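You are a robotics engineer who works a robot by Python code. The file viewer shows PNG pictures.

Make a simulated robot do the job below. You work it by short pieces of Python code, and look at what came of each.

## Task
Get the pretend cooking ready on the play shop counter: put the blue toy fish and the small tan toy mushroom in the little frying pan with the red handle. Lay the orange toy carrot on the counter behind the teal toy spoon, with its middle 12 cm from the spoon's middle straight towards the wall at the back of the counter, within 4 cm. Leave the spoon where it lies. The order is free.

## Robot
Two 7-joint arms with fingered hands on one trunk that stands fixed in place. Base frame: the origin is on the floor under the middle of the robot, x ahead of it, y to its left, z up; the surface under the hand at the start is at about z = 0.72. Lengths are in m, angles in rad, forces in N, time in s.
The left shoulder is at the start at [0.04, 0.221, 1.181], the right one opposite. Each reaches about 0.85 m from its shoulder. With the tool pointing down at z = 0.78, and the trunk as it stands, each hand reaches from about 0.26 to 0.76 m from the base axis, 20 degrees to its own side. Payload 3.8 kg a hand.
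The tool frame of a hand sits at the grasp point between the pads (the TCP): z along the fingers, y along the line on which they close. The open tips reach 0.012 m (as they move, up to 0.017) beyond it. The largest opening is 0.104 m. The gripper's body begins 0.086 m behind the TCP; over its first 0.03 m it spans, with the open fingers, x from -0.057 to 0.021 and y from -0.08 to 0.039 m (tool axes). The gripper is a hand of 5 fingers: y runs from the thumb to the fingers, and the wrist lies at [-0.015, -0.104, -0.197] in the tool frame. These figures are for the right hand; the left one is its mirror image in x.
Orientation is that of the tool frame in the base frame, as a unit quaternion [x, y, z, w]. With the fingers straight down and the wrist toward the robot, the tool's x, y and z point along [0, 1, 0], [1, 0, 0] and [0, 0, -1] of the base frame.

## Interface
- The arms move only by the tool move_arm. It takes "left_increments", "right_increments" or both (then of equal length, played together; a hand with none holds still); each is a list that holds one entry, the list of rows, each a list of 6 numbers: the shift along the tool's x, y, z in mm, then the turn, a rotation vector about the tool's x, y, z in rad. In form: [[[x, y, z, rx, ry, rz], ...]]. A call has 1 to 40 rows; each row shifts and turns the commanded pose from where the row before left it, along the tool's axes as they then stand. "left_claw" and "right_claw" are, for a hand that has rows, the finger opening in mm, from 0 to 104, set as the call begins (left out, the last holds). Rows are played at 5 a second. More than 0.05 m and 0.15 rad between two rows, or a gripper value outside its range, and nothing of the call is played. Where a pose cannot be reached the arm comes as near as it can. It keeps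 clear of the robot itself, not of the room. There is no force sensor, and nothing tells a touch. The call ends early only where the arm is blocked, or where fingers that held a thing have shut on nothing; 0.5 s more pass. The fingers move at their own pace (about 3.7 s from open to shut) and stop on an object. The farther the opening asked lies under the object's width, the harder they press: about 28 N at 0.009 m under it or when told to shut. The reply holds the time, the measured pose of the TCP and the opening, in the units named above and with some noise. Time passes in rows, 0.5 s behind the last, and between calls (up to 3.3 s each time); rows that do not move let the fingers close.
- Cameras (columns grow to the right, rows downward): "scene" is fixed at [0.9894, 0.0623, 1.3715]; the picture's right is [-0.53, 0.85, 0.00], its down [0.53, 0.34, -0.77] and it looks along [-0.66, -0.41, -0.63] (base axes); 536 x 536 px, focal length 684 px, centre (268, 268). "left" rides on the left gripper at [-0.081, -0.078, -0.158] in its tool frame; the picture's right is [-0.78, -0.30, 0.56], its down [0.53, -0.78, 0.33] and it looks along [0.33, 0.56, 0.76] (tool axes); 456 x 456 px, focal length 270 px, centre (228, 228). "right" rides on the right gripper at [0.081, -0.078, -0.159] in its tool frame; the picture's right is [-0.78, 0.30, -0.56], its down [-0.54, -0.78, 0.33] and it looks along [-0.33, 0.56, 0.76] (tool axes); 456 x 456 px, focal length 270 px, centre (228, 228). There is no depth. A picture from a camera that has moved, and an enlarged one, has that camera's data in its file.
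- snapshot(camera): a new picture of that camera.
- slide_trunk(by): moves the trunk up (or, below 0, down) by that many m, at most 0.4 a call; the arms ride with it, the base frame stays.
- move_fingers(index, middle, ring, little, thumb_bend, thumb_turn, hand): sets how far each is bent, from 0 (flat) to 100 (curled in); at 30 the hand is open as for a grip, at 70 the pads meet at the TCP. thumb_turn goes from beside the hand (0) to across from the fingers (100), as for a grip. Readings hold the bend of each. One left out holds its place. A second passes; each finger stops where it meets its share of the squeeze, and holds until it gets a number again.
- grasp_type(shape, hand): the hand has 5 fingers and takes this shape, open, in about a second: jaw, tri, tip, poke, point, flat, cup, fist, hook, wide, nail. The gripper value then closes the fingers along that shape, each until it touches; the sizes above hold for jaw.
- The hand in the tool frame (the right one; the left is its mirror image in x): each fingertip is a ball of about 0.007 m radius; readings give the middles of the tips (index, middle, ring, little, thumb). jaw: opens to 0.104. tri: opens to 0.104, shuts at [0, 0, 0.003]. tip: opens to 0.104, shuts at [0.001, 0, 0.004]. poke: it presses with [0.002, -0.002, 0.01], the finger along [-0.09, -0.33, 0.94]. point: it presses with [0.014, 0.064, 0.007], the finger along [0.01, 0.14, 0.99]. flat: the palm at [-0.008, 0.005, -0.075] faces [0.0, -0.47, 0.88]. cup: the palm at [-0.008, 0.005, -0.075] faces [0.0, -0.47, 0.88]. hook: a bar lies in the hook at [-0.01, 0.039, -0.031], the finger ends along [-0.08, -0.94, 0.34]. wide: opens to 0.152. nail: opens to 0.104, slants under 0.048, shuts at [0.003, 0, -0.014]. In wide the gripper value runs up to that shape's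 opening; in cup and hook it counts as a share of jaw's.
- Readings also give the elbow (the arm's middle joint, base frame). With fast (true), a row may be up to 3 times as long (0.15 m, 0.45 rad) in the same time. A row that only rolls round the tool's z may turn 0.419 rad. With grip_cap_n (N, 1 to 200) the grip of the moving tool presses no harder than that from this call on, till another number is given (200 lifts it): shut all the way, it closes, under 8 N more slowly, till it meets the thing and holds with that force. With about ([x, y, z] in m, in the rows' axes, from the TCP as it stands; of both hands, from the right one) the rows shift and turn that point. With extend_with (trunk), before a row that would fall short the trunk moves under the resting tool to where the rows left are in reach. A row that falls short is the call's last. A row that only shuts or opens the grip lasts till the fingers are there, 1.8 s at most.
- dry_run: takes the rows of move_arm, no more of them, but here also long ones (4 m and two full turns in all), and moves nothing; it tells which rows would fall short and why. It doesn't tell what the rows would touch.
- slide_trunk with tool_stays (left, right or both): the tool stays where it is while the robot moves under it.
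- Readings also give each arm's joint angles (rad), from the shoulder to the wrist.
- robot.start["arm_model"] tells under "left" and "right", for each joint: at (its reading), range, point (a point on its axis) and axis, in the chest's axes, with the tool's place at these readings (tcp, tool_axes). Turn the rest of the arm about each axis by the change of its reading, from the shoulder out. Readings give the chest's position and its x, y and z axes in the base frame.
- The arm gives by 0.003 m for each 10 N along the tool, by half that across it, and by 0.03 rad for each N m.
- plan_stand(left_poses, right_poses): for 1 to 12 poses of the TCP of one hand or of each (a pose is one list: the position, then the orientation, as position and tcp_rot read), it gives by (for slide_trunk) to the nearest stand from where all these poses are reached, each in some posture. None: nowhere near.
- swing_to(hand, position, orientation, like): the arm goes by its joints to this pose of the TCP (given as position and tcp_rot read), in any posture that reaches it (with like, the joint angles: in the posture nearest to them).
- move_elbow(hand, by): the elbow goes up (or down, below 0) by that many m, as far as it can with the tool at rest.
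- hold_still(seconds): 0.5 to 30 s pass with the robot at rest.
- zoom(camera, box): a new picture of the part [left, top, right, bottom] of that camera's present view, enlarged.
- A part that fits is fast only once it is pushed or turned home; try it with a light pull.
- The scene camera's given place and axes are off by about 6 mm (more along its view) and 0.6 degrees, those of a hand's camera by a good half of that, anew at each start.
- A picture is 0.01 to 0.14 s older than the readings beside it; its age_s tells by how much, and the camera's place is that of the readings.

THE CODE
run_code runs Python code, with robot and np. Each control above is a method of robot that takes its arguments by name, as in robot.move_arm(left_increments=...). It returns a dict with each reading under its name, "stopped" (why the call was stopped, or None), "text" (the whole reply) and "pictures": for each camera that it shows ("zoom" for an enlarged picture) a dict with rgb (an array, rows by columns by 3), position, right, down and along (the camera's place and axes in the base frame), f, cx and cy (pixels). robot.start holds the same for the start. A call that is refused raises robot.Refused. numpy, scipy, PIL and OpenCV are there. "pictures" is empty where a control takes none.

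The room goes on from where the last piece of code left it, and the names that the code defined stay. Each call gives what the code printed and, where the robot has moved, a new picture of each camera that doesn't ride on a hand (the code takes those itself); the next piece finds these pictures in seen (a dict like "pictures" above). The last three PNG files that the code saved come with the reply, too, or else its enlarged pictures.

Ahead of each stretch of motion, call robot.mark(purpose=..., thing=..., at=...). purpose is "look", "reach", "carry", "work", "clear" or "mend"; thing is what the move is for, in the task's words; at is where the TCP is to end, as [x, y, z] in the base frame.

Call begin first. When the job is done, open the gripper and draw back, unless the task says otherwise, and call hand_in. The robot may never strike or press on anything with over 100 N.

Request:
begin()

```text
The code runs in /workdir/runs/start0.
time: 0.0
left_position: [0.5436, -0.103, 1.01]
left_tcp_rot: [0.707, 0.707, 0.0, 0.0]
left_gripper_width: 0.1038
left_shape: jaw
left_bend: [30.0, 30.0, 30.0, 30.0, 30.0, 97.0]
left_fingertips: [[-0.0062, 0.058, 0.0029], [0.0111, 0.0586, 0.0042], [0.0275, 0.06, -0.0004], [0.0427, 0.0573, -0.0189], [-0.0006, -0.059, 0.0019]]
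left_joint angles: [1.098, -0.15, -0.82, 1.445, 0.155, -1.787, 0.853]
left_elbow: [0.2905, 0.1535, 1.0403]
right_position: [0.3173, -0.3828, 0.9454]
right_tcp_rot: [0.707, 0.707, 0.0, -0.001]
right_gripper_width: 0.1037
right_shape: jaw
right_bend: [30.0, 30.0, 30.0, 30.0, 30.0, 97.0]
right_fingertips: [[0.0057, 0.0575, 0.0034], [-0.0115, 0.0593, 0.004], [-0.0276, 0.0584, 0.0004], [-0.0428, 0.0564, -0.0189], [0.0002, -0.0591, 0.0026]]
right_joint angles: [-0.576, 0.654, 0.876, 2.51, 1.016, -1.426, 0.133]
right_elbow: [-0.0816, -0.4178, 0.9975]
trunk travel left (down, up): [-0.257, 0.199]
chest position: [-0.0003, -0.0001, 1.1856]
chest axes: [[0.9944, -0.0002, -0.1055], [0.0002, 1.0, 0.0001], [0.1055, -0.0001, 0.9944]]
at 0 s; pictures: scene
```

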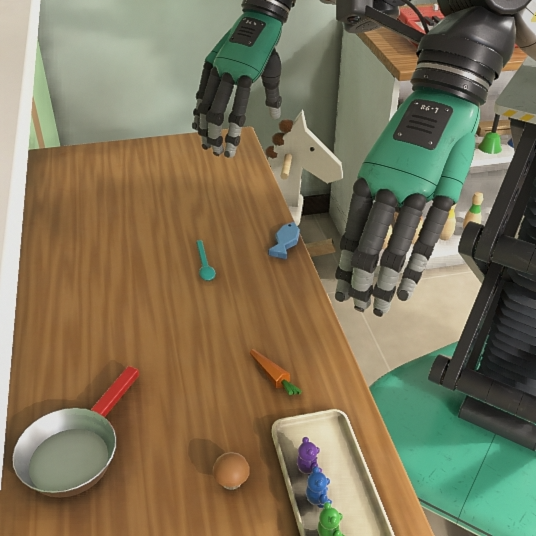

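```python
from PIL import Image
import json
print(robot.start.keys())
print(robot.start['arm_model'])
def save(p,name,scale=1):
    im=Image.fromarray(np.asarray(p['rgb']).astype(np.uint8))
    if scale!=1: im=im.resize((int(im.width*scale),int(im.height*scale)),Image.LANCZOS)
    im.save(name)
P0={}
for c in ['scene','left','right']:
    r=robot.snapshot(camera=c)
    p=r['pictures'][c]; P0[c]=p
    print(c,{k:v for k,v in p.items() if k!='rgb'})
    save(p,c+'0.png',2)
```

```text
dict_keys(['stopped', 'text', 'time', 'left_position', 'left_tcp_rot', 'left_gripper_width', 'left_shape', 'left_bend', 'left_fingertips', 'left_joint angles', 'left_elbow', 'right_position', 'right_tcp_rot', 'right_gripper_width', 'right_shape', 'right_bend', 'right_fingertips', 'right_joint angles', 'right_elbow', 'trunk travel left (down, up)', 'chest position', 'chest axes', 'pictures', 'arm_model'])
{'left': {'at': [1.09694, -0.15045, -0.82048, 1.44583, 0.15551, -1.78792, 0.85416], 'range': [[-1.15192, 2.96706], [-0.40143, 2.56563], [-2.56563, 2.56563], [0.03491, 2.51327], [-2.86234, 2.86234], [-2.00713, 2.00713], [-3.00197, 3.00197]], 'point': [[0.0398, 0.1522, 0.0002], [0.0398, 0.2213, 0.0002], [0.1169, 0.2081, -0.0393], [0.303, 0.1561, -0.112], [0.3618, 0.0771, -0.0652], [0.4335, -0.0871, 0.0676], [0.4711, -0.0871, 0.0275]], 'axis': [[0.0, -1.0, 0.0001], [0.4561, 0.0001, 0.8899], [-0.8799, 0.1499, 0.451], [-0.4246, -0.6742, -0.6043], [-0.3215, 0.7362, -0.5956], [-0.5505, -0.657, -0.515], [-0.6832, -0.0001, 0.7303]], 'slides': [False, False, False, False, False, False, False], 'tcp': [0.5583, -0.1021, -0.1174], 'tool_axes': [[-0.0002, 1.0, -0.0002], [0.9944, 0.0003, 0.1061], [0.1061, -0.0001, -0.9944]]}, 'right': {'at': [-0.57509, 0.65415, 0.87616, 2.50996, 1.01561, -1.42663, 0.13282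], 'range': [[-1.15192, 2.96706], [-0.40143, 2.56563], [-2.56563, 2.56563], [0.03491, 2.51327], [-2.86234, 2.86234], [-2.00713, 2.00713], [-3.00197, 3.00197]], 'point': [[0.0398, -0.1519, 0.0003], [0.0398, -0.2209, 0.0003], [0.002, -0.2743, -0.0581], [-0.0628, -0.4167, -0.1929], [0.0341, -0.4281, -0.1443], [0.216, -0.3989, -0.0186], [0.2535, -0.3988, -0.0589]], 'axis': [[0.0, -1.0, 0.0001], [-0.8392, 0.0001, 0.5438], [-0.4316, -0.6085, -0.6659], [-0.433, -0.5079, 0.7447], [0.8156, 0.1311, 0.5636], [0.098, -0.9912, 0.0887], [0.6816, 0.0019, -0.7317]], 'slides': [False, False, False, False, False, False, False], 'tcp': [0.3404, -0.3834, -0.2039], 'tool_axes': [[-0.0011, 1.0, 0.0016], [0.9946, 0.0009, 0.104], [0.104, 0.0017, -0.9946]]}}
scene {'position': array([0.9894, 0.0623, 1.3715]), 'right': array([-0.5343,  0.8453,  0.    ]), 'down': array([ 0.5343,  0.3377, -0.7749]), 'along': array([-0.655 , -0.414 , -0.6321]), 'f': 684.3, 'cx': 268.0, 'cy': 268.0, 'age_s': 0.083}
left {'position': array([ 0.4647, -0.1838,  1.1666]), 'right': array([-0.2945, -0.7768, -0.5567]), 'down': array([-0.7771,  0.5337, -0.3336]), 'along': array([ 0.5562,  0.3343, -0.7608]), 'f': 270.0, 'cx': 228.0, 'cy': 228.0, 'age_s': 0.075}
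right {'position': array([ 0.2397, -0.3048,  1.1044]), 'right': array([ 0.2958, -0.778 ,  0.5542]), 'down': array([-0.7773, -0.5333, -0.3337]), 'along': array([ 0.5553, -0.3321, -0.7625]), 'f': 270.0, 'cx': 228.0, 'cy': 228.0, 'age_s': 0.082}
at 0 s; pictures: scene0.png, left0.png, right0.png
```

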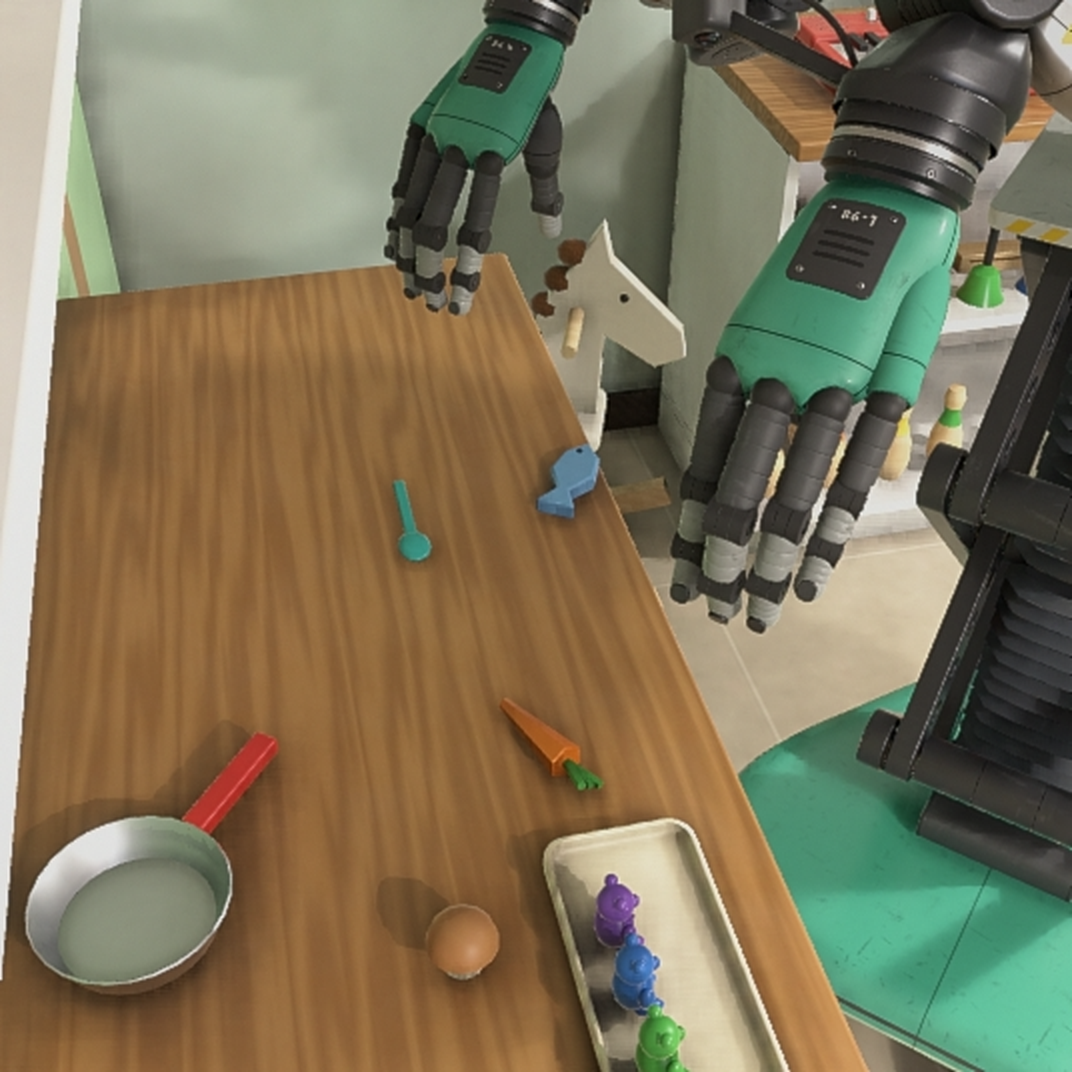

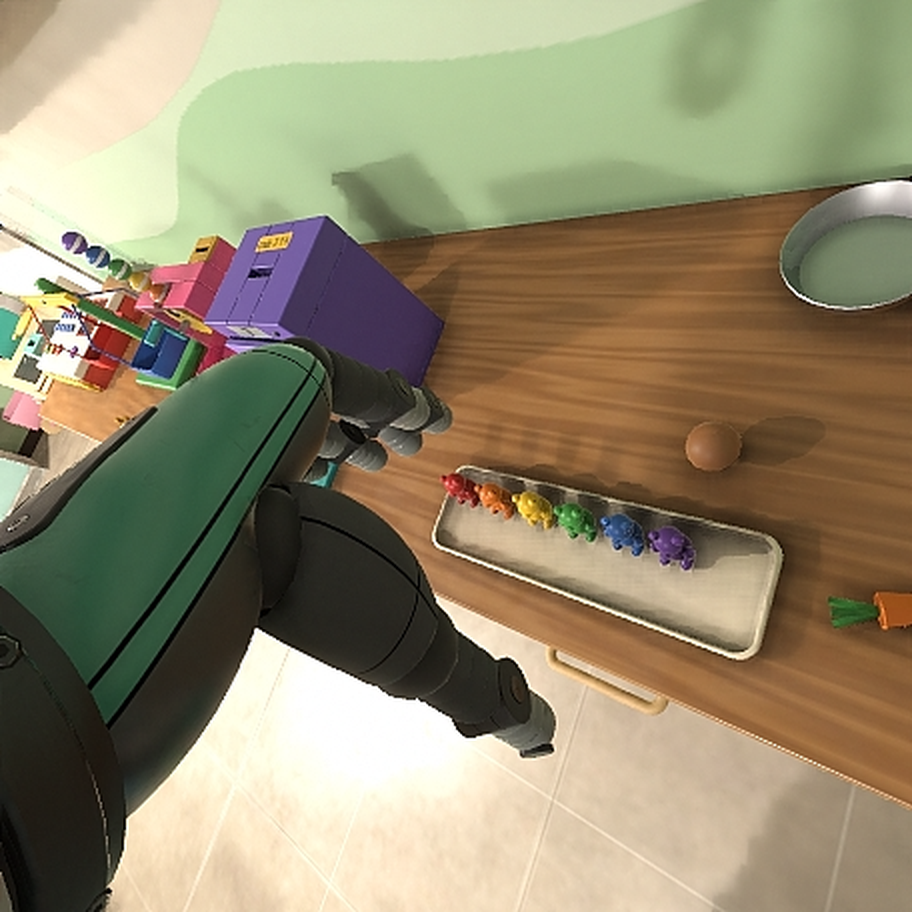

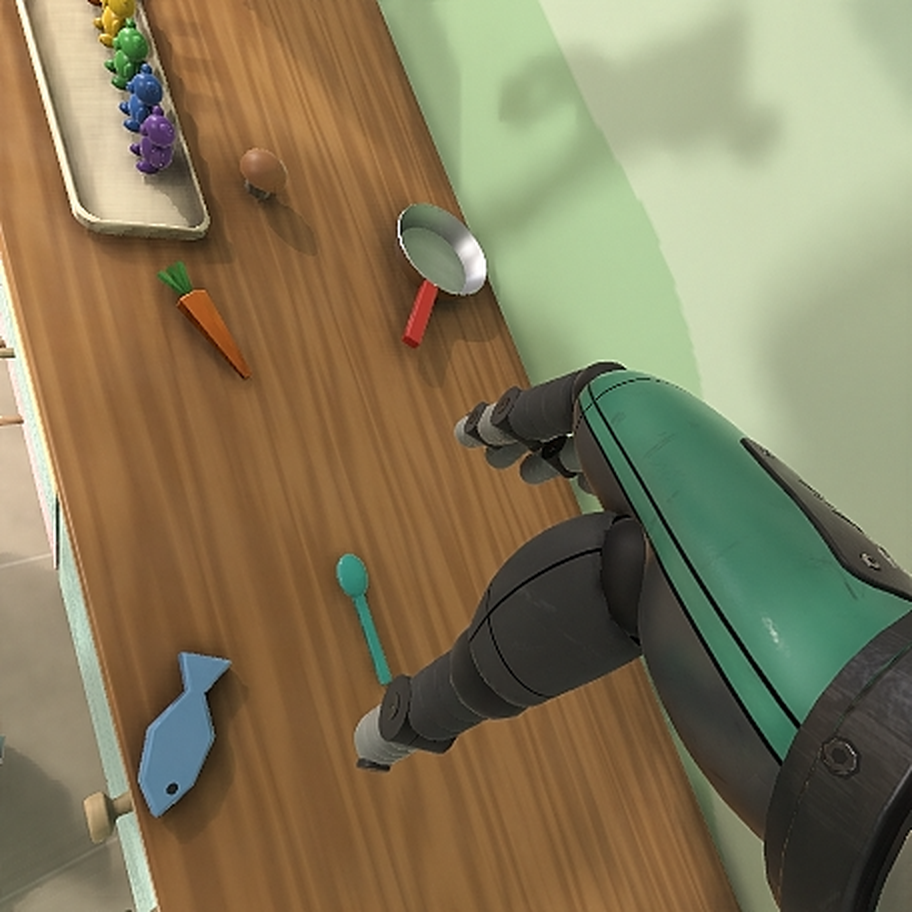

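```python
from PIL import ImageDraw
def ray(p,u,v):
    d=np.array(p['along'])+np.array(p['right'])*(u-p['cx'])/p['f']+np.array(p['down'])*(v-p['cy'])/p['f']
    return np.array(p['position']),d/np.linalg.norm(d)
def onz(p,u,v,z):
    o,d=ray(p,u,v); return o+d*(z-o[2])/d[2]
def proj(p,X):
    d=np.array(X)-np.array(p['position']); w=d@np.array(p['along'])
    return np.array([p['cx']+p['f']*(d@np.array(p['right']))/w,p['cy']+p['f']*(d@np.array(p['down']))/w])
def tri(*obs):
    A=np.zeros((3,3));b=np.zeros(3);R=[]
    for p,u,v in obs:
        o,d=ray(p,u,v);M=np.eye(3)-np.outer(d,d);A+=M;b+=M@o;R.append((o,M))
    X=np.linalg.solve(A,b)
    return X,[round(float(np.linalg.norm(M@(X-o))),4) for o,M in R]
def zoom(c,box):
    r=robot.zoom(camera=c,box=[int(x) for x in box]); return r['pictures']['zoom']
def sheet(ps,name,cols=None):
    ims=[Image.fromarray(np.asarray(p['rgb']).astype(np.uint8)) for p in ps]
    cols=cols or len(ims); w=max(i.width for i in ims);h=max(i.height for i in ims)
    rows=(len(ims)+cols-1)//cols
    S=Image.new('RGB',(w*cols,h*rows))
    for k,i in enumerate(ims): S.paste(i,(w*(k%cols),h*(k//cols)))
    S.save(name); print(name,[i.size for i in ims])
np.set_printoptions(precision=4,suppress=True)
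Z={}
Z['sf']=zoom('scene',[245,200,325,280]);Z['sc']=zoom('scene',[235,332,315,412]);Z['sm']=zoom('scene',[190,430,270,510]);Z['ss']=zoom('scene',[165,220,245,300])
Z['rf']=zoom('right',[45,320,140,415]);Z['rc']=zoom('right',[65,120,145,200]);Z['rm']=zoom('right',[95,50,171,126]);Z['rs']=zoom('right',[145,270,225,350])
sheet([Z[k] for k in ['sf','sc','sm','ss']],'a.png',2)
sheet([Z[k] for k in ['rf','rc','rm','rs']],'b.png',2)
Z['lm']=zoom('left',[320,185,396,261]);Z['lp']=zoom('left',[376,80,456,160]);Z['rp']=zoom('right',[180,95,265,180]);Z['sp']=zoom('scene',[0,355,150,505])
sheet([Z[k] for k in ['lm','lp','rp','sp']],'c.png',2)
print({k:v for k,v in Z['sf'].items() if k!='rgb'})
```

```text
a.png [(536, 536), (536, 536), (536, 536), (536, 536)]
b.png [(456, 456), (456, 456), (456, 456), (456, 456)]
c.png [(456, 456), (456, 456), (456, 456), (536, 536)]
{'position': array([0.9894, 0.0623, 1.3715]), 'right': array([-0.5343,  0.8453,  0.    ]), 'down': array([ 0.5343,  0.3377, -0.7749]), 'along': array([-0.655 , -0.414 , -0.6321]), 'f': 4584.6, 'cx': 154.1, 'cy': 455.6, 'age_s': 0.083}
at 0 s; pictures: a.png, b.png, c.png
```

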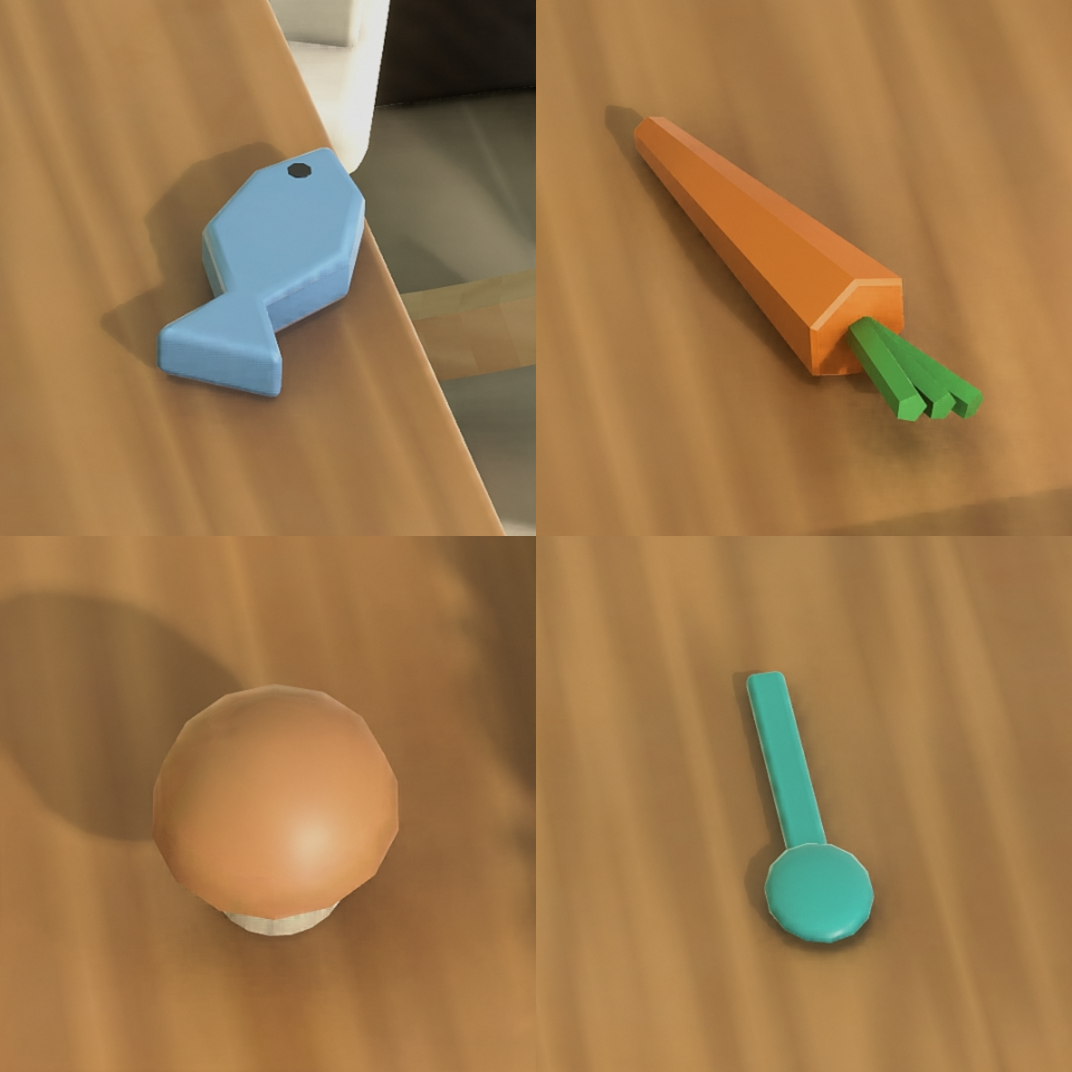

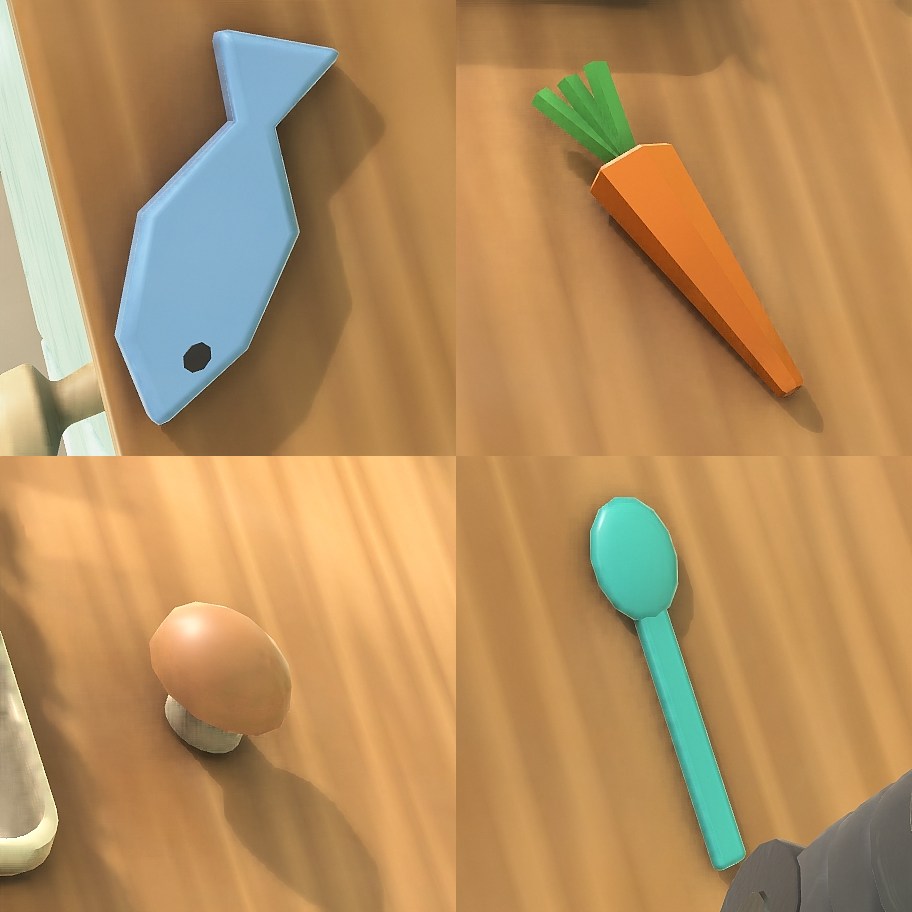

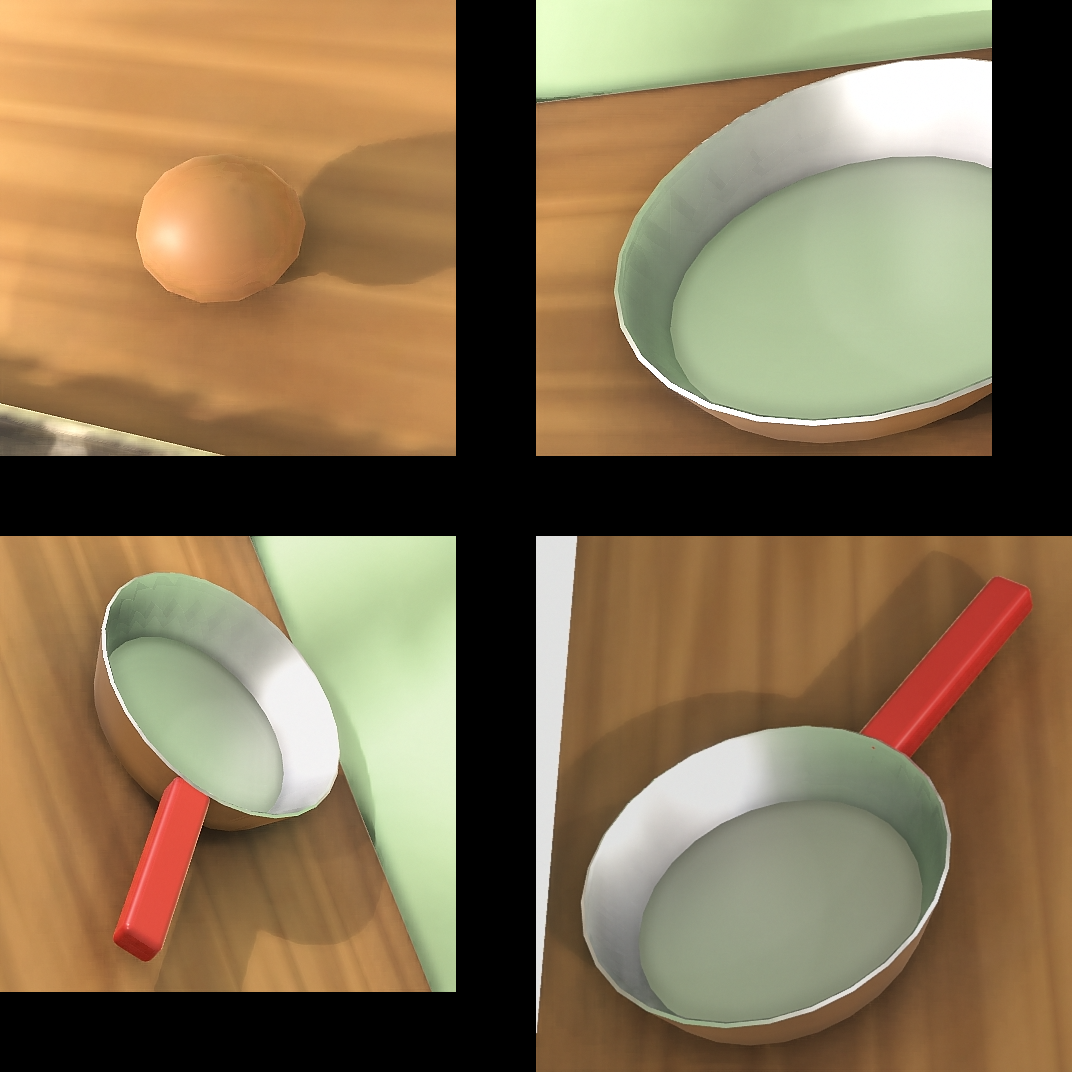

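```python
S,L,Rr=P0['scene'],P0['left'],P0['right']
T={}
T['fish eye']=tri((Z['sf'],299,170),(Z['rf'],197,357))
T['fish nose']=tri((Z['sf'],326,150),(Z['rf'],160,422))
T['fish tailA']=tri((Z['sf'],162,333),(Z['rf'],337,52))
T['fish tailB']=tri((Z['sf'],277,358),(Z['rf'],220,35))
T['spoon end']=tri((Z['ss'],766-536,674-536),(Z['rs'],729-456,863-456))
T['spoon bowl']=tri((Z['ss'],819-536,891-536),(Z['rs'],634-456,558-456))
T['carrot tip']=tri((Z['sc'],648-536,128),(Z['rc'],792-456,390))
T['carrot leaf']=tri((Z['sc'],940-536,405),(Z['rc'],569-456,80))
T['mush']=tri((Z['sm'],276,802-536),(Z['rm'],221,668-456),(Z['lm'],220,228))
T['mush2']=tri((Z['rm'],221,668-456),(Z['lm'],220,228))
T['handle end']=tri((Z['sp'],1013-536,584-536),(Z['rp'],141,935-536))
for k,v in T.items(): print(k,v)
for z in [0.72]:
    print('front edge scene',[onz(S,u/2,v/2,z) for u,v in [(505,255),(600,480),(740,785),(868,1070)]])
    print('front edge left',[onz(L,u/2,v/2,z) for u,v in [(440,595),(912,808)]])
    print('front edge right',[onz(Rr,u/2,v/2,z) for u,v in [(0,250),(160,912)]])
    print('back edge left',[onz(L,u/2,v/2,z) for u,v in [(365,244),(700,204),(880,181)]])
    print('back edge right',[onz(Rr,u/2,v/2,z) for u,v in [(377,0),(525,375),(740,912)]])
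```

```text
fish eye (array([ 0.2174, -0.3816,  0.7328]), [0.0027, 0.0027])
fish nose (array([ 0.2042, -0.3816,  0.7307]), [0.0029, 0.0029])
fish tailA (array([ 0.286 , -0.3773,  0.7301]), [0.0025, 0.0025])
fish tailB (array([ 0.2792, -0.3502,  0.7298]), [0.0029, 0.0029])
spoon end (array([ 0.3159, -0.4878,  0.7208]), [0.0037, 0.0037])
spoon bowl (array([ 0.3737, -0.4305,  0.7209]), [0.0031, 0.0031])
carrot tip (array([ 0.471 , -0.2879,  0.7202]), [0.0024, 0.0024])
carrot leaf (array([ 0.5075, -0.2006,  0.7294]), [0.0021, 0.0021])
mush (array([ 0.6442, -0.2014,  0.7382]), [0.0012, 0.0032, 0.002])
mush2 (array([ 0.6443, -0.2008,  0.7377]), [0.0026, 0.0026])
handle end (array([ 0.5897, -0.384 ,  0.7393]), [0.003, 0.003])
front edge scene [array([-0.0472, -0.6298,  0.72  ]), array([ 0.2278, -0.359 ,  0.72  ]), array([ 0.4522, -0.1286,  0.72  ]), array([0.5877, 0.0085, 0.72  ])]
front edge left [array([0.661 , 0.0823, 0.72  ]), array([ 0.4033, -0.1757,  0.72  ])]
front edge right [array([ 0.4495, -0.1207,  0.72  ]), array([ 0.1646, -0.4063,  0.72  ])]
back edge left [array([1.2237, 0.0292, 0.72  ]), array([ 0.8743, -0.3223,  0.72  ]), array([ 0.7778, -0.4216,  0.72  ])]
back edge right [array([ 1.0392, -0.146 ,  0.72  ]), array([ 0.6649, -0.5154,  0.72  ]), array([ 0.2675, -0.9133,  0.72  ])]
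at 0 s; pictures: none, as the robot has not moved
```

```python
from scipy.spatial.transform import Rotation as Rot
st=robot.start
def tips(r,h):
    R=Rot.from_quat(r[h+'_tcp_rot']).as_matrix(); return np.array(r[h+'_position'])+np.array(r[h+'_fingertips'])@R.T
def overlay(p,pts=(),rad=0.007,col=(255,0,0),lines=(),dots=()):
    im=Image.fromarray(np.asarray(p['rgb']).astype(np.uint8)); d=ImageDraw.Draw(im)
    for X in pts:
        u,v=proj(p,X); rr=p['f']*rad/((np.array(X)-p['position'])@p['along'])
        d.ellipse([u-rr,v-rr,u+rr,v+rr],outline=col)
    for ln in lines:
        d.line([tuple(proj(p,X)) for X in ln],fill=col)
    for X in dots:
        u,v=proj(p,X); d.ellipse([u-2,v-2,u+2,v+2],fill=col)
    q=dict(p);q['rgb']=np.array(im);return q
Z['sl']=zoom('scene',[325,235,425,335]);Z['sr']=zoom('scene',[185,75,290,180])
Z['rt']=zoom('right',[215,180,305,270]);Z['rth']=zoom('right',[160,325,240,405])
sheet([overlay(Z['sl'],tips(st,'left')),overlay(Z['sr'],tips(st,'right')),overlay(Z['rt'],tips(st,'right')),overlay(Z['rth'],tips(st,'right'))],'a.png',2)
nW=np.array([1,-1,0])/2**.5; tW=np.array([1,1,0])/2**.5
for u,v in [(40,0),(28,150),(1,490)]:
    print([ (z,round(onz(S,u,v,z)@nW,3),round(onz(S,u,v,z)@tW,3)) for z in [0.72,1.0,1.1,1.2,1.3]])
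def onwall(p,u,v,n=0.84):
    o,d=ray(p,u,v);X=o+d*(n-o@nW)/(d@nW);return (round(X@tW,3),round(X[2],3))
print('left top',[onwall(L,u,0) for u in [0,100,200,300,456]])
print('right edge',[onwall(Rr,456,v) for v in [0,100,200,300]])
print('left top n=.73',[onwall(L,u,0,.73) for u in [0,100,200,300,456]])
print('right edge n=.73',[onwall(Rr,456,v,.73) for v in [0,100,200,300]])
```

```text
a.png [(536, 536), (536, 536), (456, 456), (456, 456)]
[(0.72, np.float64(0.854), np.float64(-1.379)), (1.0, np.float64(0.769), np.float64(-0.467)), (1.1, np.float64(0.738), np.float64(-0.141)), (1.2, np.float64(0.708), np.float64(0.185)), (1.3, np.float64(0.677), np.float64(0.511))]
[(0.72, np.float64(0.849), np.float64(-0.484)), (1.0, np.float64(0.766), np.float64(0.044)), (1.1, np.float64(0.736), np.float64(0.232)), (1.2, np.float64(0.706), np.float64(0.42)), (1.3, np.float64(0.677), np.float64(0.609))]
[(0.72, np.float64(0.844), np.float64(0.27)), (1.0, np.float64(0.763), np.float64(0.474)), (1.1, np.float64(0.734), np.float64(0.546)), (1.2, np.float64(0.705), np.float64(0.619)), (1.3, np.float64(0.676), np.float64(0.692))]
left top [(np.float64(1.027), np.float64(1.161)), (np.float64(0.755), np.float64(1.061)), (np.float64(0.559), np.float64(0.989)), (np.float64(0.411), np.float64(0.934)), (np.float64(0.241), np.float64(0.872))]
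right edge [(np.float64(0.164), np.float64(1.1)), (np.float64(0.058), np.float64(1.058)), (np.float64(-0.058), np.float64(1.012)), (np.float64(-0.186), np.float64(0.962))]
left top n=.73 [(np.float64(0.788), np.float64(1.163)), (np.float64(0.594), np.float64(1.092)), (np.float64(0.455), np.float64(1.04)), (np.float64(0.35), np.float64(1.001)), (np.float64(0.229), np.float64(0.957))]
right edge n=.73 [(np.float64(0.113), np.float64(1.101)), (np.float64(0.033), np.float64(1.07)), (np.float64(-0.055), np.float64(1.035)), (np.float64(-0.152), np.float64(0.996))]
at 0 s; pictures: a.png
```

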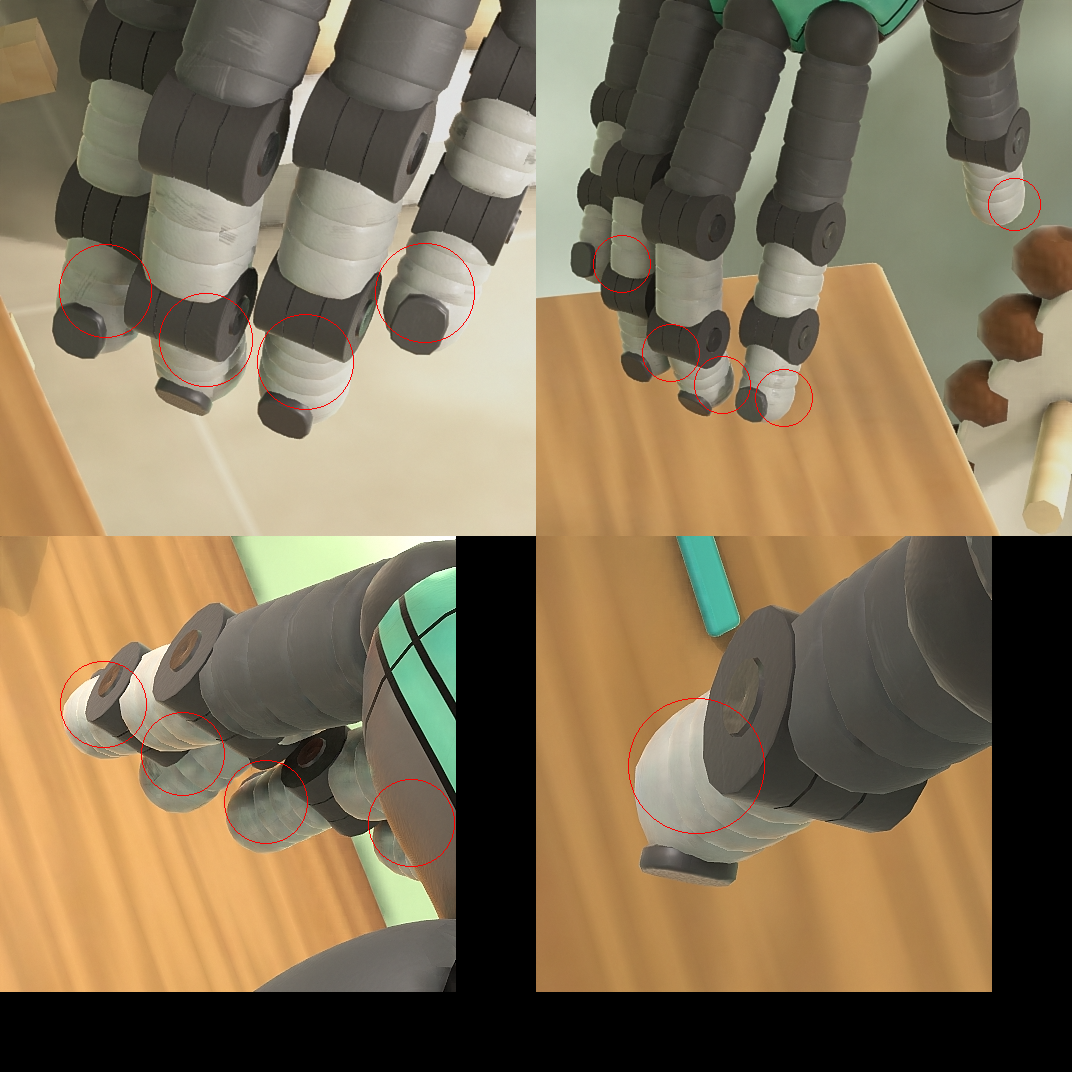

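```python
from scipy.optimize import least_squares
import cv2
CAL={'s':np.zeros(6),'r':np.zeros(6),'l':np.zeros(6)}
def cor(p,c,cal=None):
    x=(cal or CAL)[c]
    M=np.array([p['right'],p['down'],p['along']]).T
    M2=M@Rot.from_rotvec(x[3:]).as_matrix()
    q=dict(p);q['position']=np.array(p['position'])+M@x[:3];q['right'],q['down'],q['along']=M2.T;return q
tl,tr=tips(st,'left'),tips(st,'right')
known=[(Z['sl'],'s',100,303,tl[0]),(Z['sl'],'s',303,381,tl[2]),(Z['sl'],'s',424,305,tl[3]),
(Z['sr'],'s',994-536,198,tr[4]),(Z['sr'],'s',768-536,394,tr[0]),(Z['sr'],'s',704-536,382,tr[1]),
(Z['rt'],'r',104,717-536,tr[0]),(Z['rt'],'r',181,771-536,tr[1]),(Z['rt'],'r',267,811-536,tr[2]),(Z['rth'],'r',703-536,790-536,tr[4])]
feat={'fish eye':[(Z['sf'],'s',299,170),(Z['rf'],'r',197,357)],
'fish nose':[(Z['sf'],'s',326,150),(Z['rf'],'r',160,422)],
'fish tailA':[(Z['sf'],'s',162,333),(Z['rf'],'r',337,52)],
'fish tailB':[(Z['sf'],'s',277,358),(Z['rf'],'r',220,35)],
'spoon end':[(Z['ss'],'s',766-536,674-536),(Z['rs'],'r',729-456,863-456)],
'spoon bowl':[(Z['ss'],'s',819-536,891-536),(Z['rs'],'r',634-456,558-456)],
'carrot tip':[(Z['sc'],'s',648-536,128),(Z['rc'],'r',792-456,390)],
'carrot leaf':[(Z['sc'],'s',940-536,405),(Z['rc'],'r',569-456,80),(L,'l',830/2,613/2)],
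'mush':[(Z['sm'],'s',276,802-536),(Z['rm'],'r',221,668-456),(Z['lm'],'l',220,228)],
'handle end':[(Z['sp'],'s',1013-536,584-536),(Z['rp'],'r',141,935-536)]}
def bundle():
    global CAL,FX
    names=list(feat)
    X0=np.concatenate([tri(*[(p,u,v) for p,c,u,v in feat[n]])[0] for n in names])
    def res(x):
        cal={'s':x[:6],'r':x[6:12],'l':x[12:18]};o=[]
        o+=list(x[:6]/np.array([.004,.004,.007,.007,.007,.007]))
        o+=list(x[6:12]/np.array([.0025,.0025,.004,.004,.004,.004]));o+=list(x[12:18]/np.array([.0025,.0025,.004,.004,.004,.004]))
        def e(p,c,u,v,X,s):
            q=cor(p,c,cal);w=(X-q['position'])@q['along'];return list((proj(q,X)-[u,v])*w/q['f']/s)
        for p,c,u,v,X in known:o+=e(p,c,u,v,X,.0013)
        for i,n in enumerate(names):
            for p,c,u,v in feat[n]:o+=e(p,c,u,v,x[18+3*i:21+3*i],.0008)
        return np.array(o)
    s=least_squares(res,np.concatenate([np.zeros(18),X0]),x_scale=0.005)
    CAL={'s':s.x[:6],'r':s.x[6:12],'l':s.x[12:18]};FX={n:s.x[18+3*i:21+3*i] for i,n in enumerate(names)}
    print(CAL,'rms',np.sqrt(np.mean(s.fun**2)))
    for n in names:print(n,FX[n])
bundle()
# pan rim
rim=[(Z['sp'],'s',[(u-536,v-536) for u,v in [(583,904),(597,862),(650,786),(730,737),(806,727),(870,737),(935,785),(949,836),(939,895),(893,957),(820,1006),(760,1024),(690,1025),(630,1000),(592,955)]]),
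(Z['rp'],'r',[(u,v-536) for u,v in [(104,627),(110,596),(140,574),(180,574),(240,598),(292,642),(328,696),(339,750),(330,792),(300,814),(255,815),(180,778),(130,715),(108,662)]]),
(Z['lp'],'l',[(u-536,v) for u,v in [(617,290),(630,238),(690,155),(780,96),(890,63),(960,59),(640,358),(712,408),(815,423),(915,408),(985,384)]])]
def fitcirc(obs,x0,zfix=None):
    def res(x):
        z=x[2] if zfix is None else zfix
        return [np.linalg.norm(onz(cor(p,c),u,v,z)[:2]-x[:2])-x[3] for p,c,pts in obs for u,v in pts]
    s=least_squares(res,x0);return s.x,np.sqrt(np.mean(s.fun**2))
print('rim',fitcirc(rim,[.69,-.38,.745,.055]))
bot=[(Z['sp'],'s',[(u-536,v-536) for u,v in [(640,940),(655,888),(700,838),(760,808),(820,799),(880,814),(915,855),(922,890),(652,990)]]),
(Z['rp'],'r',[(u,v-536) for u,v in [(115,648),(150,636),(200,650),(250,690),(278,740),(283,785)]]),
(Z['lp'],'l',[(u-536,v) for u,v in [(671,325),(685,265),(740,208),(820,170),(915,156),(985,164),(690,380)]])]
print('bottom',fitcirc(bot,[.69,-.38,.725,.045]))
q=cor(Z['rf'],'r');zf=FX['fish eye'][2]-0.002
fishP=np.array([onz(q,u,v,zf) for u,v in [(160,425),(248,349),(299,232),(276,127),(340,50),(217,31),(232,122),(140,213),(115,336)]])
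print(fishP)
```

```text
{'s': array([-0.0022, -0.003 ,  0.008 , -0.003 ,  0.0076, -0.0008]), 'r': array([-0.0004, -0.0021, -0.0001,  0.    ,  0.0033,  0.0015]), 'l': array([-0.0004,  0.0018,  0.0004, -0.0028, -0.0009, -0.0003])} rms 0.3739322100954582
fish eye [ 0.2185 -0.3776  0.735 ]
fish nose [ 0.2053 -0.3777  0.7328]
fish tailA [ 0.2868 -0.3735  0.733 ]
fish tailB [ 0.28   -0.3466  0.7324]
spoon end [ 0.3161 -0.4824  0.7244]
spoon bowl [ 0.3735 -0.4261  0.7245]
carrot tip [ 0.4704 -0.2854  0.7239]
carrot leaf [ 0.507  -0.1989  0.7332]
mush [ 0.6415 -0.1999  0.7422]
handle end [ 0.5874 -0.3807  0.7435]
rim (array([ 0.7169, -0.3671,  0.7448,  0.0543]), np.float64(0.000950977450545571))
bottom (array([ 0.7169, -0.3667,  0.7218,  0.0433]), np.float64(0.001073602101978877))
[[ 0.2049 -0.3779  0.733 ]
 [ 0.2229 -0.3879  0.733 ]
 [ 0.2478 -0.3861  0.733 ]
 [ 0.2663 -0.3692  0.733 ]
 [ 0.2876 -0.3742  0.733 ]
 [ 0.2805 -0.3453  0.733 ]
 [ 0.2638 -0.3593  0.733 ]
 [ 0.2402 -0.3511  0.733 ]
 [ 0.2173 -0.3598  0.733 ]]
at 0 s; pictures: none, as the robot has not moved
```

```python
# mushroom cap: ellipsoid from silhouettes
sil=[(Z['sm'],'s',[(u,v-536) for u,v in [(153,795),(165,752),(187,719),(230,692),(277,684),(325,692),(365,718),(398,782),(398,822),(383,866),(335,905),(275,919),(220,909),(170,870),(154,832)]]),
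(Z['rm'],'r',[(u,v-456) for u,v in [(150,650),(157,624),(175,607),(200,602),(235,609),(265,629),(285,657),(292,688),(284,718),(262,735),(225,732),(190,716),(160,684)]]),
(Z['lm'],'l',[(136,235),(143,195),(170,166),(217,154),(265,163),(296,192),(305,225),(295,262),(262,292),(210,303),(170,293),(143,268)])]
def res(x):
    o_=[]
    for p,c,pts in sil:
        for u,v in pts:
            o,d=ray(cor(p,c),u,v);sc=np.array([x[3],x[3],x[4]]);oo=(o-x[:3])/sc;dd=d/sc;dd/=np.linalg.norm(dd)
            o_.append((np.linalg.norm(oo-dd*(oo@dd))-1)*x[3])
    return o_
s=least_squares(res,[.6415,-.2,.742,.02,.012]);print('cap',s.x,np.std(s.fun));cap=s.x
print('stem',[onz(cor(Z['sm'],'s'),u,v-536,0.72) for u,v in [(223,912),(250,931),(280,936),(315,926),(340,902)]],[onz(cor(Z['rm'],'r'),u,v-456,0.72) for u,v in [(165,712),(180,738),(212,753),(238,747)]])
qc=cor(Z['rc'],'r')
print('carrot r',[onz(qc,u-456,v,z) for u,v,z in [(591,190,.735),(671,144,.735),(792,392,.724),(569,78,.733),(538,96,.733),(597,63,.733)]])
qs=cor(Z['sc'],'s')
print('carrot ridge',tri((qs,857-536,280),(qc,639-456,145)),tri((qs,901-536,279),(qc,603-456,166)),tri((qs,811-536,327),(qc,671-456,144)),tri((qs,904-536,329),(qc,591-456,190)))
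print('carrot low',onz(qs,814-536,375,.722))
def Rdown(yaw,pitch=0,roll=0):
    # yaw: heading of tool y (deg); pitch>0: fingers lean forward along the heading
    R0=np.array([[0,1,0],[1,0,0],[0,0,-1.]]).T
    return Rot.from_euler('z',yaw,degrees=True)*Rot.from_euler('y',-pitch,degrees=True)*Rot.from_euler('x',roll,degrees=True)*Rot.from_matrix(R0)
def pose(p,R): return [float(x) for x in list(p)+list(R.as_quat())]
for nm,p,yaws in [('fish',[.236,-.371,.731],[-77]),('carrot',[.49,-.24,.732],[-23]),('mush',[.6415,-.2,.744],[-45,-20,0,30,60]),('pan',[.717,-.367,.735],[-75,-45,-20,0,30,60]),('panhi',[.717,-.367,.80],[-45,-20,0,30])]:
    for y in yaws:
        r=robot.plan_stand(right_poses=[pose(p,Rdown(y))]);print(nm,y,r['text'])
```

```text
cap [ 0.6416 -0.1999  0.7424  0.0199  0.0124] 0.0003778775788828638
stem [array([ 0.6509, -0.2043,  0.72  ]), array([ 0.6514, -0.1987,  0.72  ]), array([ 0.6496, -0.1941,  0.72  ]), array([ 0.6451, -0.1904,  0.72  ]), array([ 0.6394, -0.1895,  0.72  ])] [array([ 0.6363, -0.1912,  0.72  ]), array([ 0.6315, -0.1987,  0.72  ]), array([ 0.6347, -0.2074,  0.72  ]), array([ 0.6434, -0.2113,  0.72  ])]
carrot r [array([ 0.4814, -0.2205,  0.735 ]), array([ 0.5071, -0.2268,  0.735 ]), array([ 0.47  , -0.2858,  0.724 ]), array([ 0.5077, -0.1988,  0.733 ]), array([ 0.4976, -0.1968,  0.733 ]), array([ 0.5167, -0.2009,  0.733 ])]
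carrot ridge (array([ 0.4963, -0.223 ,  0.7419]), [0.0, 0.0]) (array([ 0.488 , -0.2189,  0.7369]), [0.0004, 0.0004]) (array([ 0.5061, -0.2269,  0.7363]), [0.0002, 0.0002]) (array([ 0.4882, -0.2177,  0.7242]), [0.0004, 0.0004])
carrot low [ 0.5047 -0.2266  0.722 ]
fish -77 by: 0.0
carrot -23 by: 0.0
mush -45 by: -0.2
mush -20 by: -0.1
mush 0 by: -0.1
mush 30 by: -0.1
mush 60 by: -0.2
pan -75 by: -0.2
pan -45 by: -0.2
pan -20 by: -0.2
pan 0 by: -0.2
pan 30 by: -0.2
pan 60 by: None
panhi -45 by: -0.2
panhi -20 by: -0.2
panhi 0 by: -0.2
panhi 30 by: -0.2
at 0 s; pictures: scene
```

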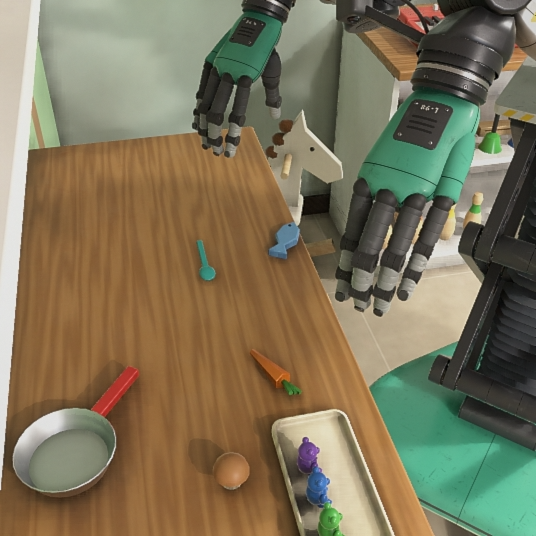

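```python
spoon_a=onz(cor(Z['rs'],'r'),622-456,497-456,.724);spoon_b=onz(cor(Z['rs'],'r'),731-456,866-456,.724)
spoon_mid=(spoon_a+spoon_b)/2;goal=spoon_mid+0.12*nW;print(spoon_a,spoon_b,spoon_mid,goal)
allp=[pose([.236,-.371,.731],Rdown(-77)),pose([.236,-.371,.80],Rdown(-77)),pose([.49,-.24,.732],Rdown(-23)),pose([goal[0],goal[1],.732],Rdown(-45)),pose([.6415,-.2,.744],Rdown(-20)),pose([.717,-.367,.735],Rdown(-45)),pose([.717,-.367,.80],Rdown(-45))]
print(robot.plan_stand(right_poses=allp)['text'])
for pit in [10,15,20,25,30]:
    print(pit,robot.plan_stand(right_poses=[pose([.717,-.367,.735],Rdown(-15,pit))])['text'])
def rel(p0,R0,p1,R1):
    return [float(x) for x in list(R0.inv().apply(np.array(p1)-np.array(p0))*1000)+list((R0.inv()*R1).as_rotvec())]
pR,RR=np.array(st['right_position']),Rot.from_quat(st['right_tcp_rot'])
pL,RL=np.array(st['left_position']),Rot.from_quat(st['left_tcp_rot'])
print(robot.dry_run(right_increments=[[rel(pR,RR,[.236,-.371,.731],Rdown(-77))]])['text'])
print(robot.dry_run(right_increments=[[rel(pR,RR,[.717,-.367,.735],Rdown(-30))]])['text'])
print(robot.dry_run(left_increments=[[rel(pL,RL,[.45,.2,1.05],Rdown(0))]])['text'])
AM=st['arm_model']
def fk(h,q,r):
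    m=AM[h];Rc=np.array(r['chest axes']).T;pc=np.array(r['chest position'])
    Rm=np.eye(3);t=np.zeros(3);pts=[]
    for i in range(7):
        a=np.array(m['axis'][i]);a/=np.linalg.norm(a);p=np.array(m['point'][i])
        pts.append(pc+Rc@(Rm@p+t))
        Ri=Rot.from_rotvec(a*(q[i]-m['at'][i])).as_matrix()
        t=t+Rm@(p-Ri@p);Rm=Rm@Ri
    return pc+Rc@(Rm@np.array(m['tcp'])+t),Rc@Rm@np.array(m['tool_axes']).T,np.array(pts)
print(fk('right',st['right_joint angles'],st))
print(fk('left',st['left_joint angles'],st))
```

```text
[ 0.3866 -0.4162  0.724 ] [ 0.3157 -0.4829  0.724 ] [ 0.3512 -0.4496  0.724 ] [ 0.436  -0.5344  0.724 ]
by: None
10 by: -0.2
15 by: -0.2
20 by: -0.2
25 by: -0.2
30 by: -0.2
right hand would fall short: row 1 (row 1: joint 4 at its end (1 is at the shoulder); short by 0.226 m and 1.326 rad; another posture of the arm reaches the last pose; with extend_with the robot looks for a place from which the rows are in reach)
right fingertips at the last pose, as now bent (base frame): [[0.255, -0.427, 0.729], [0.239, -0.432, 0.728], [0.222, -0.436, 0.732], [0.207, -0.437, 0.751], [0.223, -0.314, 0.73]]
right hand would fall short: row 1 (row 1: the arm is stretched; short by 0.017 m and 0.017 rad; the last pose is in reach with the trunk moved by -0.1 m; with extend_with the robot looks for a place from which the rows are in reach)
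right fingertips at the last pose, as now bent (base frame): [[0.771, -0.391, 0.733], [0.763, -0.406, 0.732], [0.754, -0.421, 0.736], [0.745, -0.433, 0.755], [0.666, -0.338, 0.734]]
every row is in reach
left fingertips at the last pose, as now bent (base frame): [[0.508, 0.195, 1.047], [0.509, 0.212, 1.046], [0.51, 0.229, 1.05], [0.507, 0.244, 1.069], [0.391, 0.201, 1.047]]
(array([ 0.3165, -0.3834,  0.9467]), array([[-0.0008,  1.    , -0.0019],
       [ 1.    ,  0.0008,  0.0025],
       [ 0.0025, -0.0019, -1.    ]]), array([[ 0.0393, -0.152 ,  1.1817],
       [ 0.0393, -0.221 ,  1.1817],
       [-0.0045, -0.2744,  1.1276],
       [-0.0834, -0.4167,  1.0004],
       [ 0.0182, -0.4282,  1.0385],
       [ 0.2124, -0.399 ,  1.1441],
       [ 0.2454, -0.3989,  1.1   ]]))
(array([ 0.5431, -0.1019,  1.0103]), array([[-0.0001,  1.    ,  0.002 ],
       [ 1.    ,  0.0001,  0.0006],
       [ 0.0005,  0.002 , -1.    ]]), array([[ 0.0393,  0.1521,  1.1816],
       [ 0.0393,  0.2212,  1.1816],
       [ 0.1119,  0.208 ,  1.1343],
       [ 0.2894,  0.1561,  1.0425],
       [ 0.3529,  0.0771,  1.0829],
       [ 0.4383, -0.087 ,  1.2073],
       [ 0.4715, -0.087 ,  1.1635]]))
at 0 s; pictures: scene
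```

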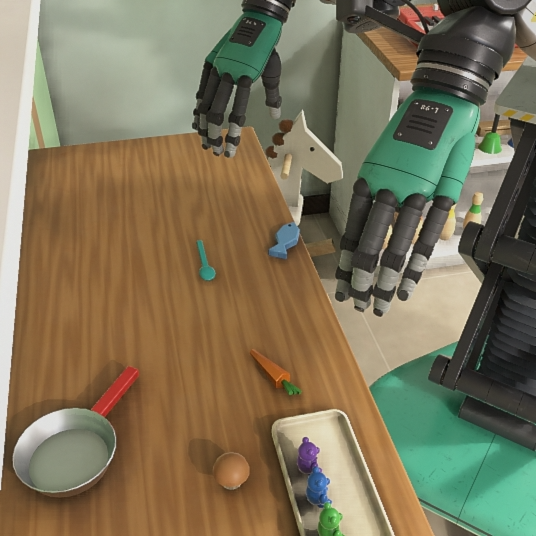

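```python
from scipy.interpolate import CubicSpline
from scipy.spatial.transform import Slerp
from math import comb
CMD={'right':(pR.copy(),RR),'left':(pL.copy(),RL)}
def bez(ctrl,n=400):
    c=np.array(ctrl,float);k=len(c)-1;t=np.linspace(0,1,n)[:,None]
    return sum(comb(k,i)*(1-t)**(k-i)*t**i*c[i] for i in range(k+1))
def ease(n,a=0.25,b=0.3):
    t=(np.arange(n)+.5)/n;v=np.minimum(1,np.minimum(t/a if a else 1,(1-t)/b if b else 1));v=np.sin(v*np.pi/2);return np.cumsum(v)/v.sum()
def curve(start,ctrl,R1,n,turn=(0,1),a=.25,b=.3):
    p0,R0=start;C=bez([p0]+list(ctrl));s=np.r_[0,np.cumsum(np.linalg.norm(np.diff(C,axis=0),axis=1))];s/=max(s[-1],1e-9)
    rv=(R0.inv()*R1).as_rotvec();out=[]
    for e in ease(n,a,b):
        p=np.array([np.interp(e,s,C[:,i]) for i in range(3)]);w=np.clip((e-turn[0])/(turn[1]-turn[0]),0,1)
        out.append((p,R0*Rot.from_rotvec(rv*w)))
    return out
def rows(start,path):
    o=[];p0,R0=start
    for p,R in path:o.append(rel(p0,R0,p,R));p0,R0=p,R
    a=np.array(o);m=(np.linalg.norm(a[:,:3],axis=1).max(),np.linalg.norm(a[:,3:],axis=1).max())
    assert m[0]<=50 and m[1]<=.15,m
    return o
def show(r,h='right'):
    print('stopped',r['stopped'],'t',r['time'])
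    R=Rot.from_quat(r[h+'_tcp_rot']);print(h,'pos',r[h+'_position'],'cmd',CMD[h][0],'rot err',(CMD[h][1].inv()*R).as_rotvec(),'w',r[h+'_gripper_width'],'bend',r[h+'_bend'])
    print(' tips tool',r[h+'_fingertips']);print(' tips base',tips(r,h).round(4).tolist());print(' q',r[h+'_joint angles'],'elbow',r[h+'_elbow'],'chest',r['chest position'])
def go(right=None,left=None,dry=False,**kw):
    global last
    a={}
    if right:a['right_increments']=[rows(CMD['right'],right)]
    if left:a['left_increments']=[rows(CMD['left'],left)]
    if dry:
        t=robot.dry_run(**a)['text'];print(t);return t
    r=robot.move_arm(**a,**kw);last=r
    if right:CMD['right']=right[-1]
    if left:CMD['left']=left[-1]
    if r['stopped']:print(r['text'])
    if right:show(r)
    if left:show(r,'left')
    return r
cg=np.array([.4905,-.2366])
pr=curve(CMD['right'],[[.42,-.33,.90],[cg[0],cg[1],.85],[cg[0],cg[1],.785]],Rdown(-23.4),14,turn=(0,.85))
pl=curve(CMD['left'],[[.47,.17,1.03]],RL,10);pl+=[pl[-1]]*4
go(pr,pl,dry=True)
print(proj(L,[.5,.17,0])*2,proj(L,[.5,.17,.6])*2,onz(L,443/2,322/2,.72))
```

```text
every row is in reach
left fingertips at the last pose, as now bent (base frame): [[0.528, 0.165, 1.027], [0.529, 0.182, 1.026], [0.53, 0.199, 1.03], [0.527, 0.214, 1.049], [0.411, 0.171, 1.028]]
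right fingertips at the last pose, as now bent (base frame): [[0.546, -0.255, 0.783], [0.541, -0.271, 0.782], [0.534, -0.286, 0.786], [0.526, -0.299, 0.805], [0.437, -0.214, 0.784]]
[647.7952 745.9263] [484.6605 788.5626] [ 0.9728 -0.0356  0.72  ]
at 0 s; pictures: scene
```

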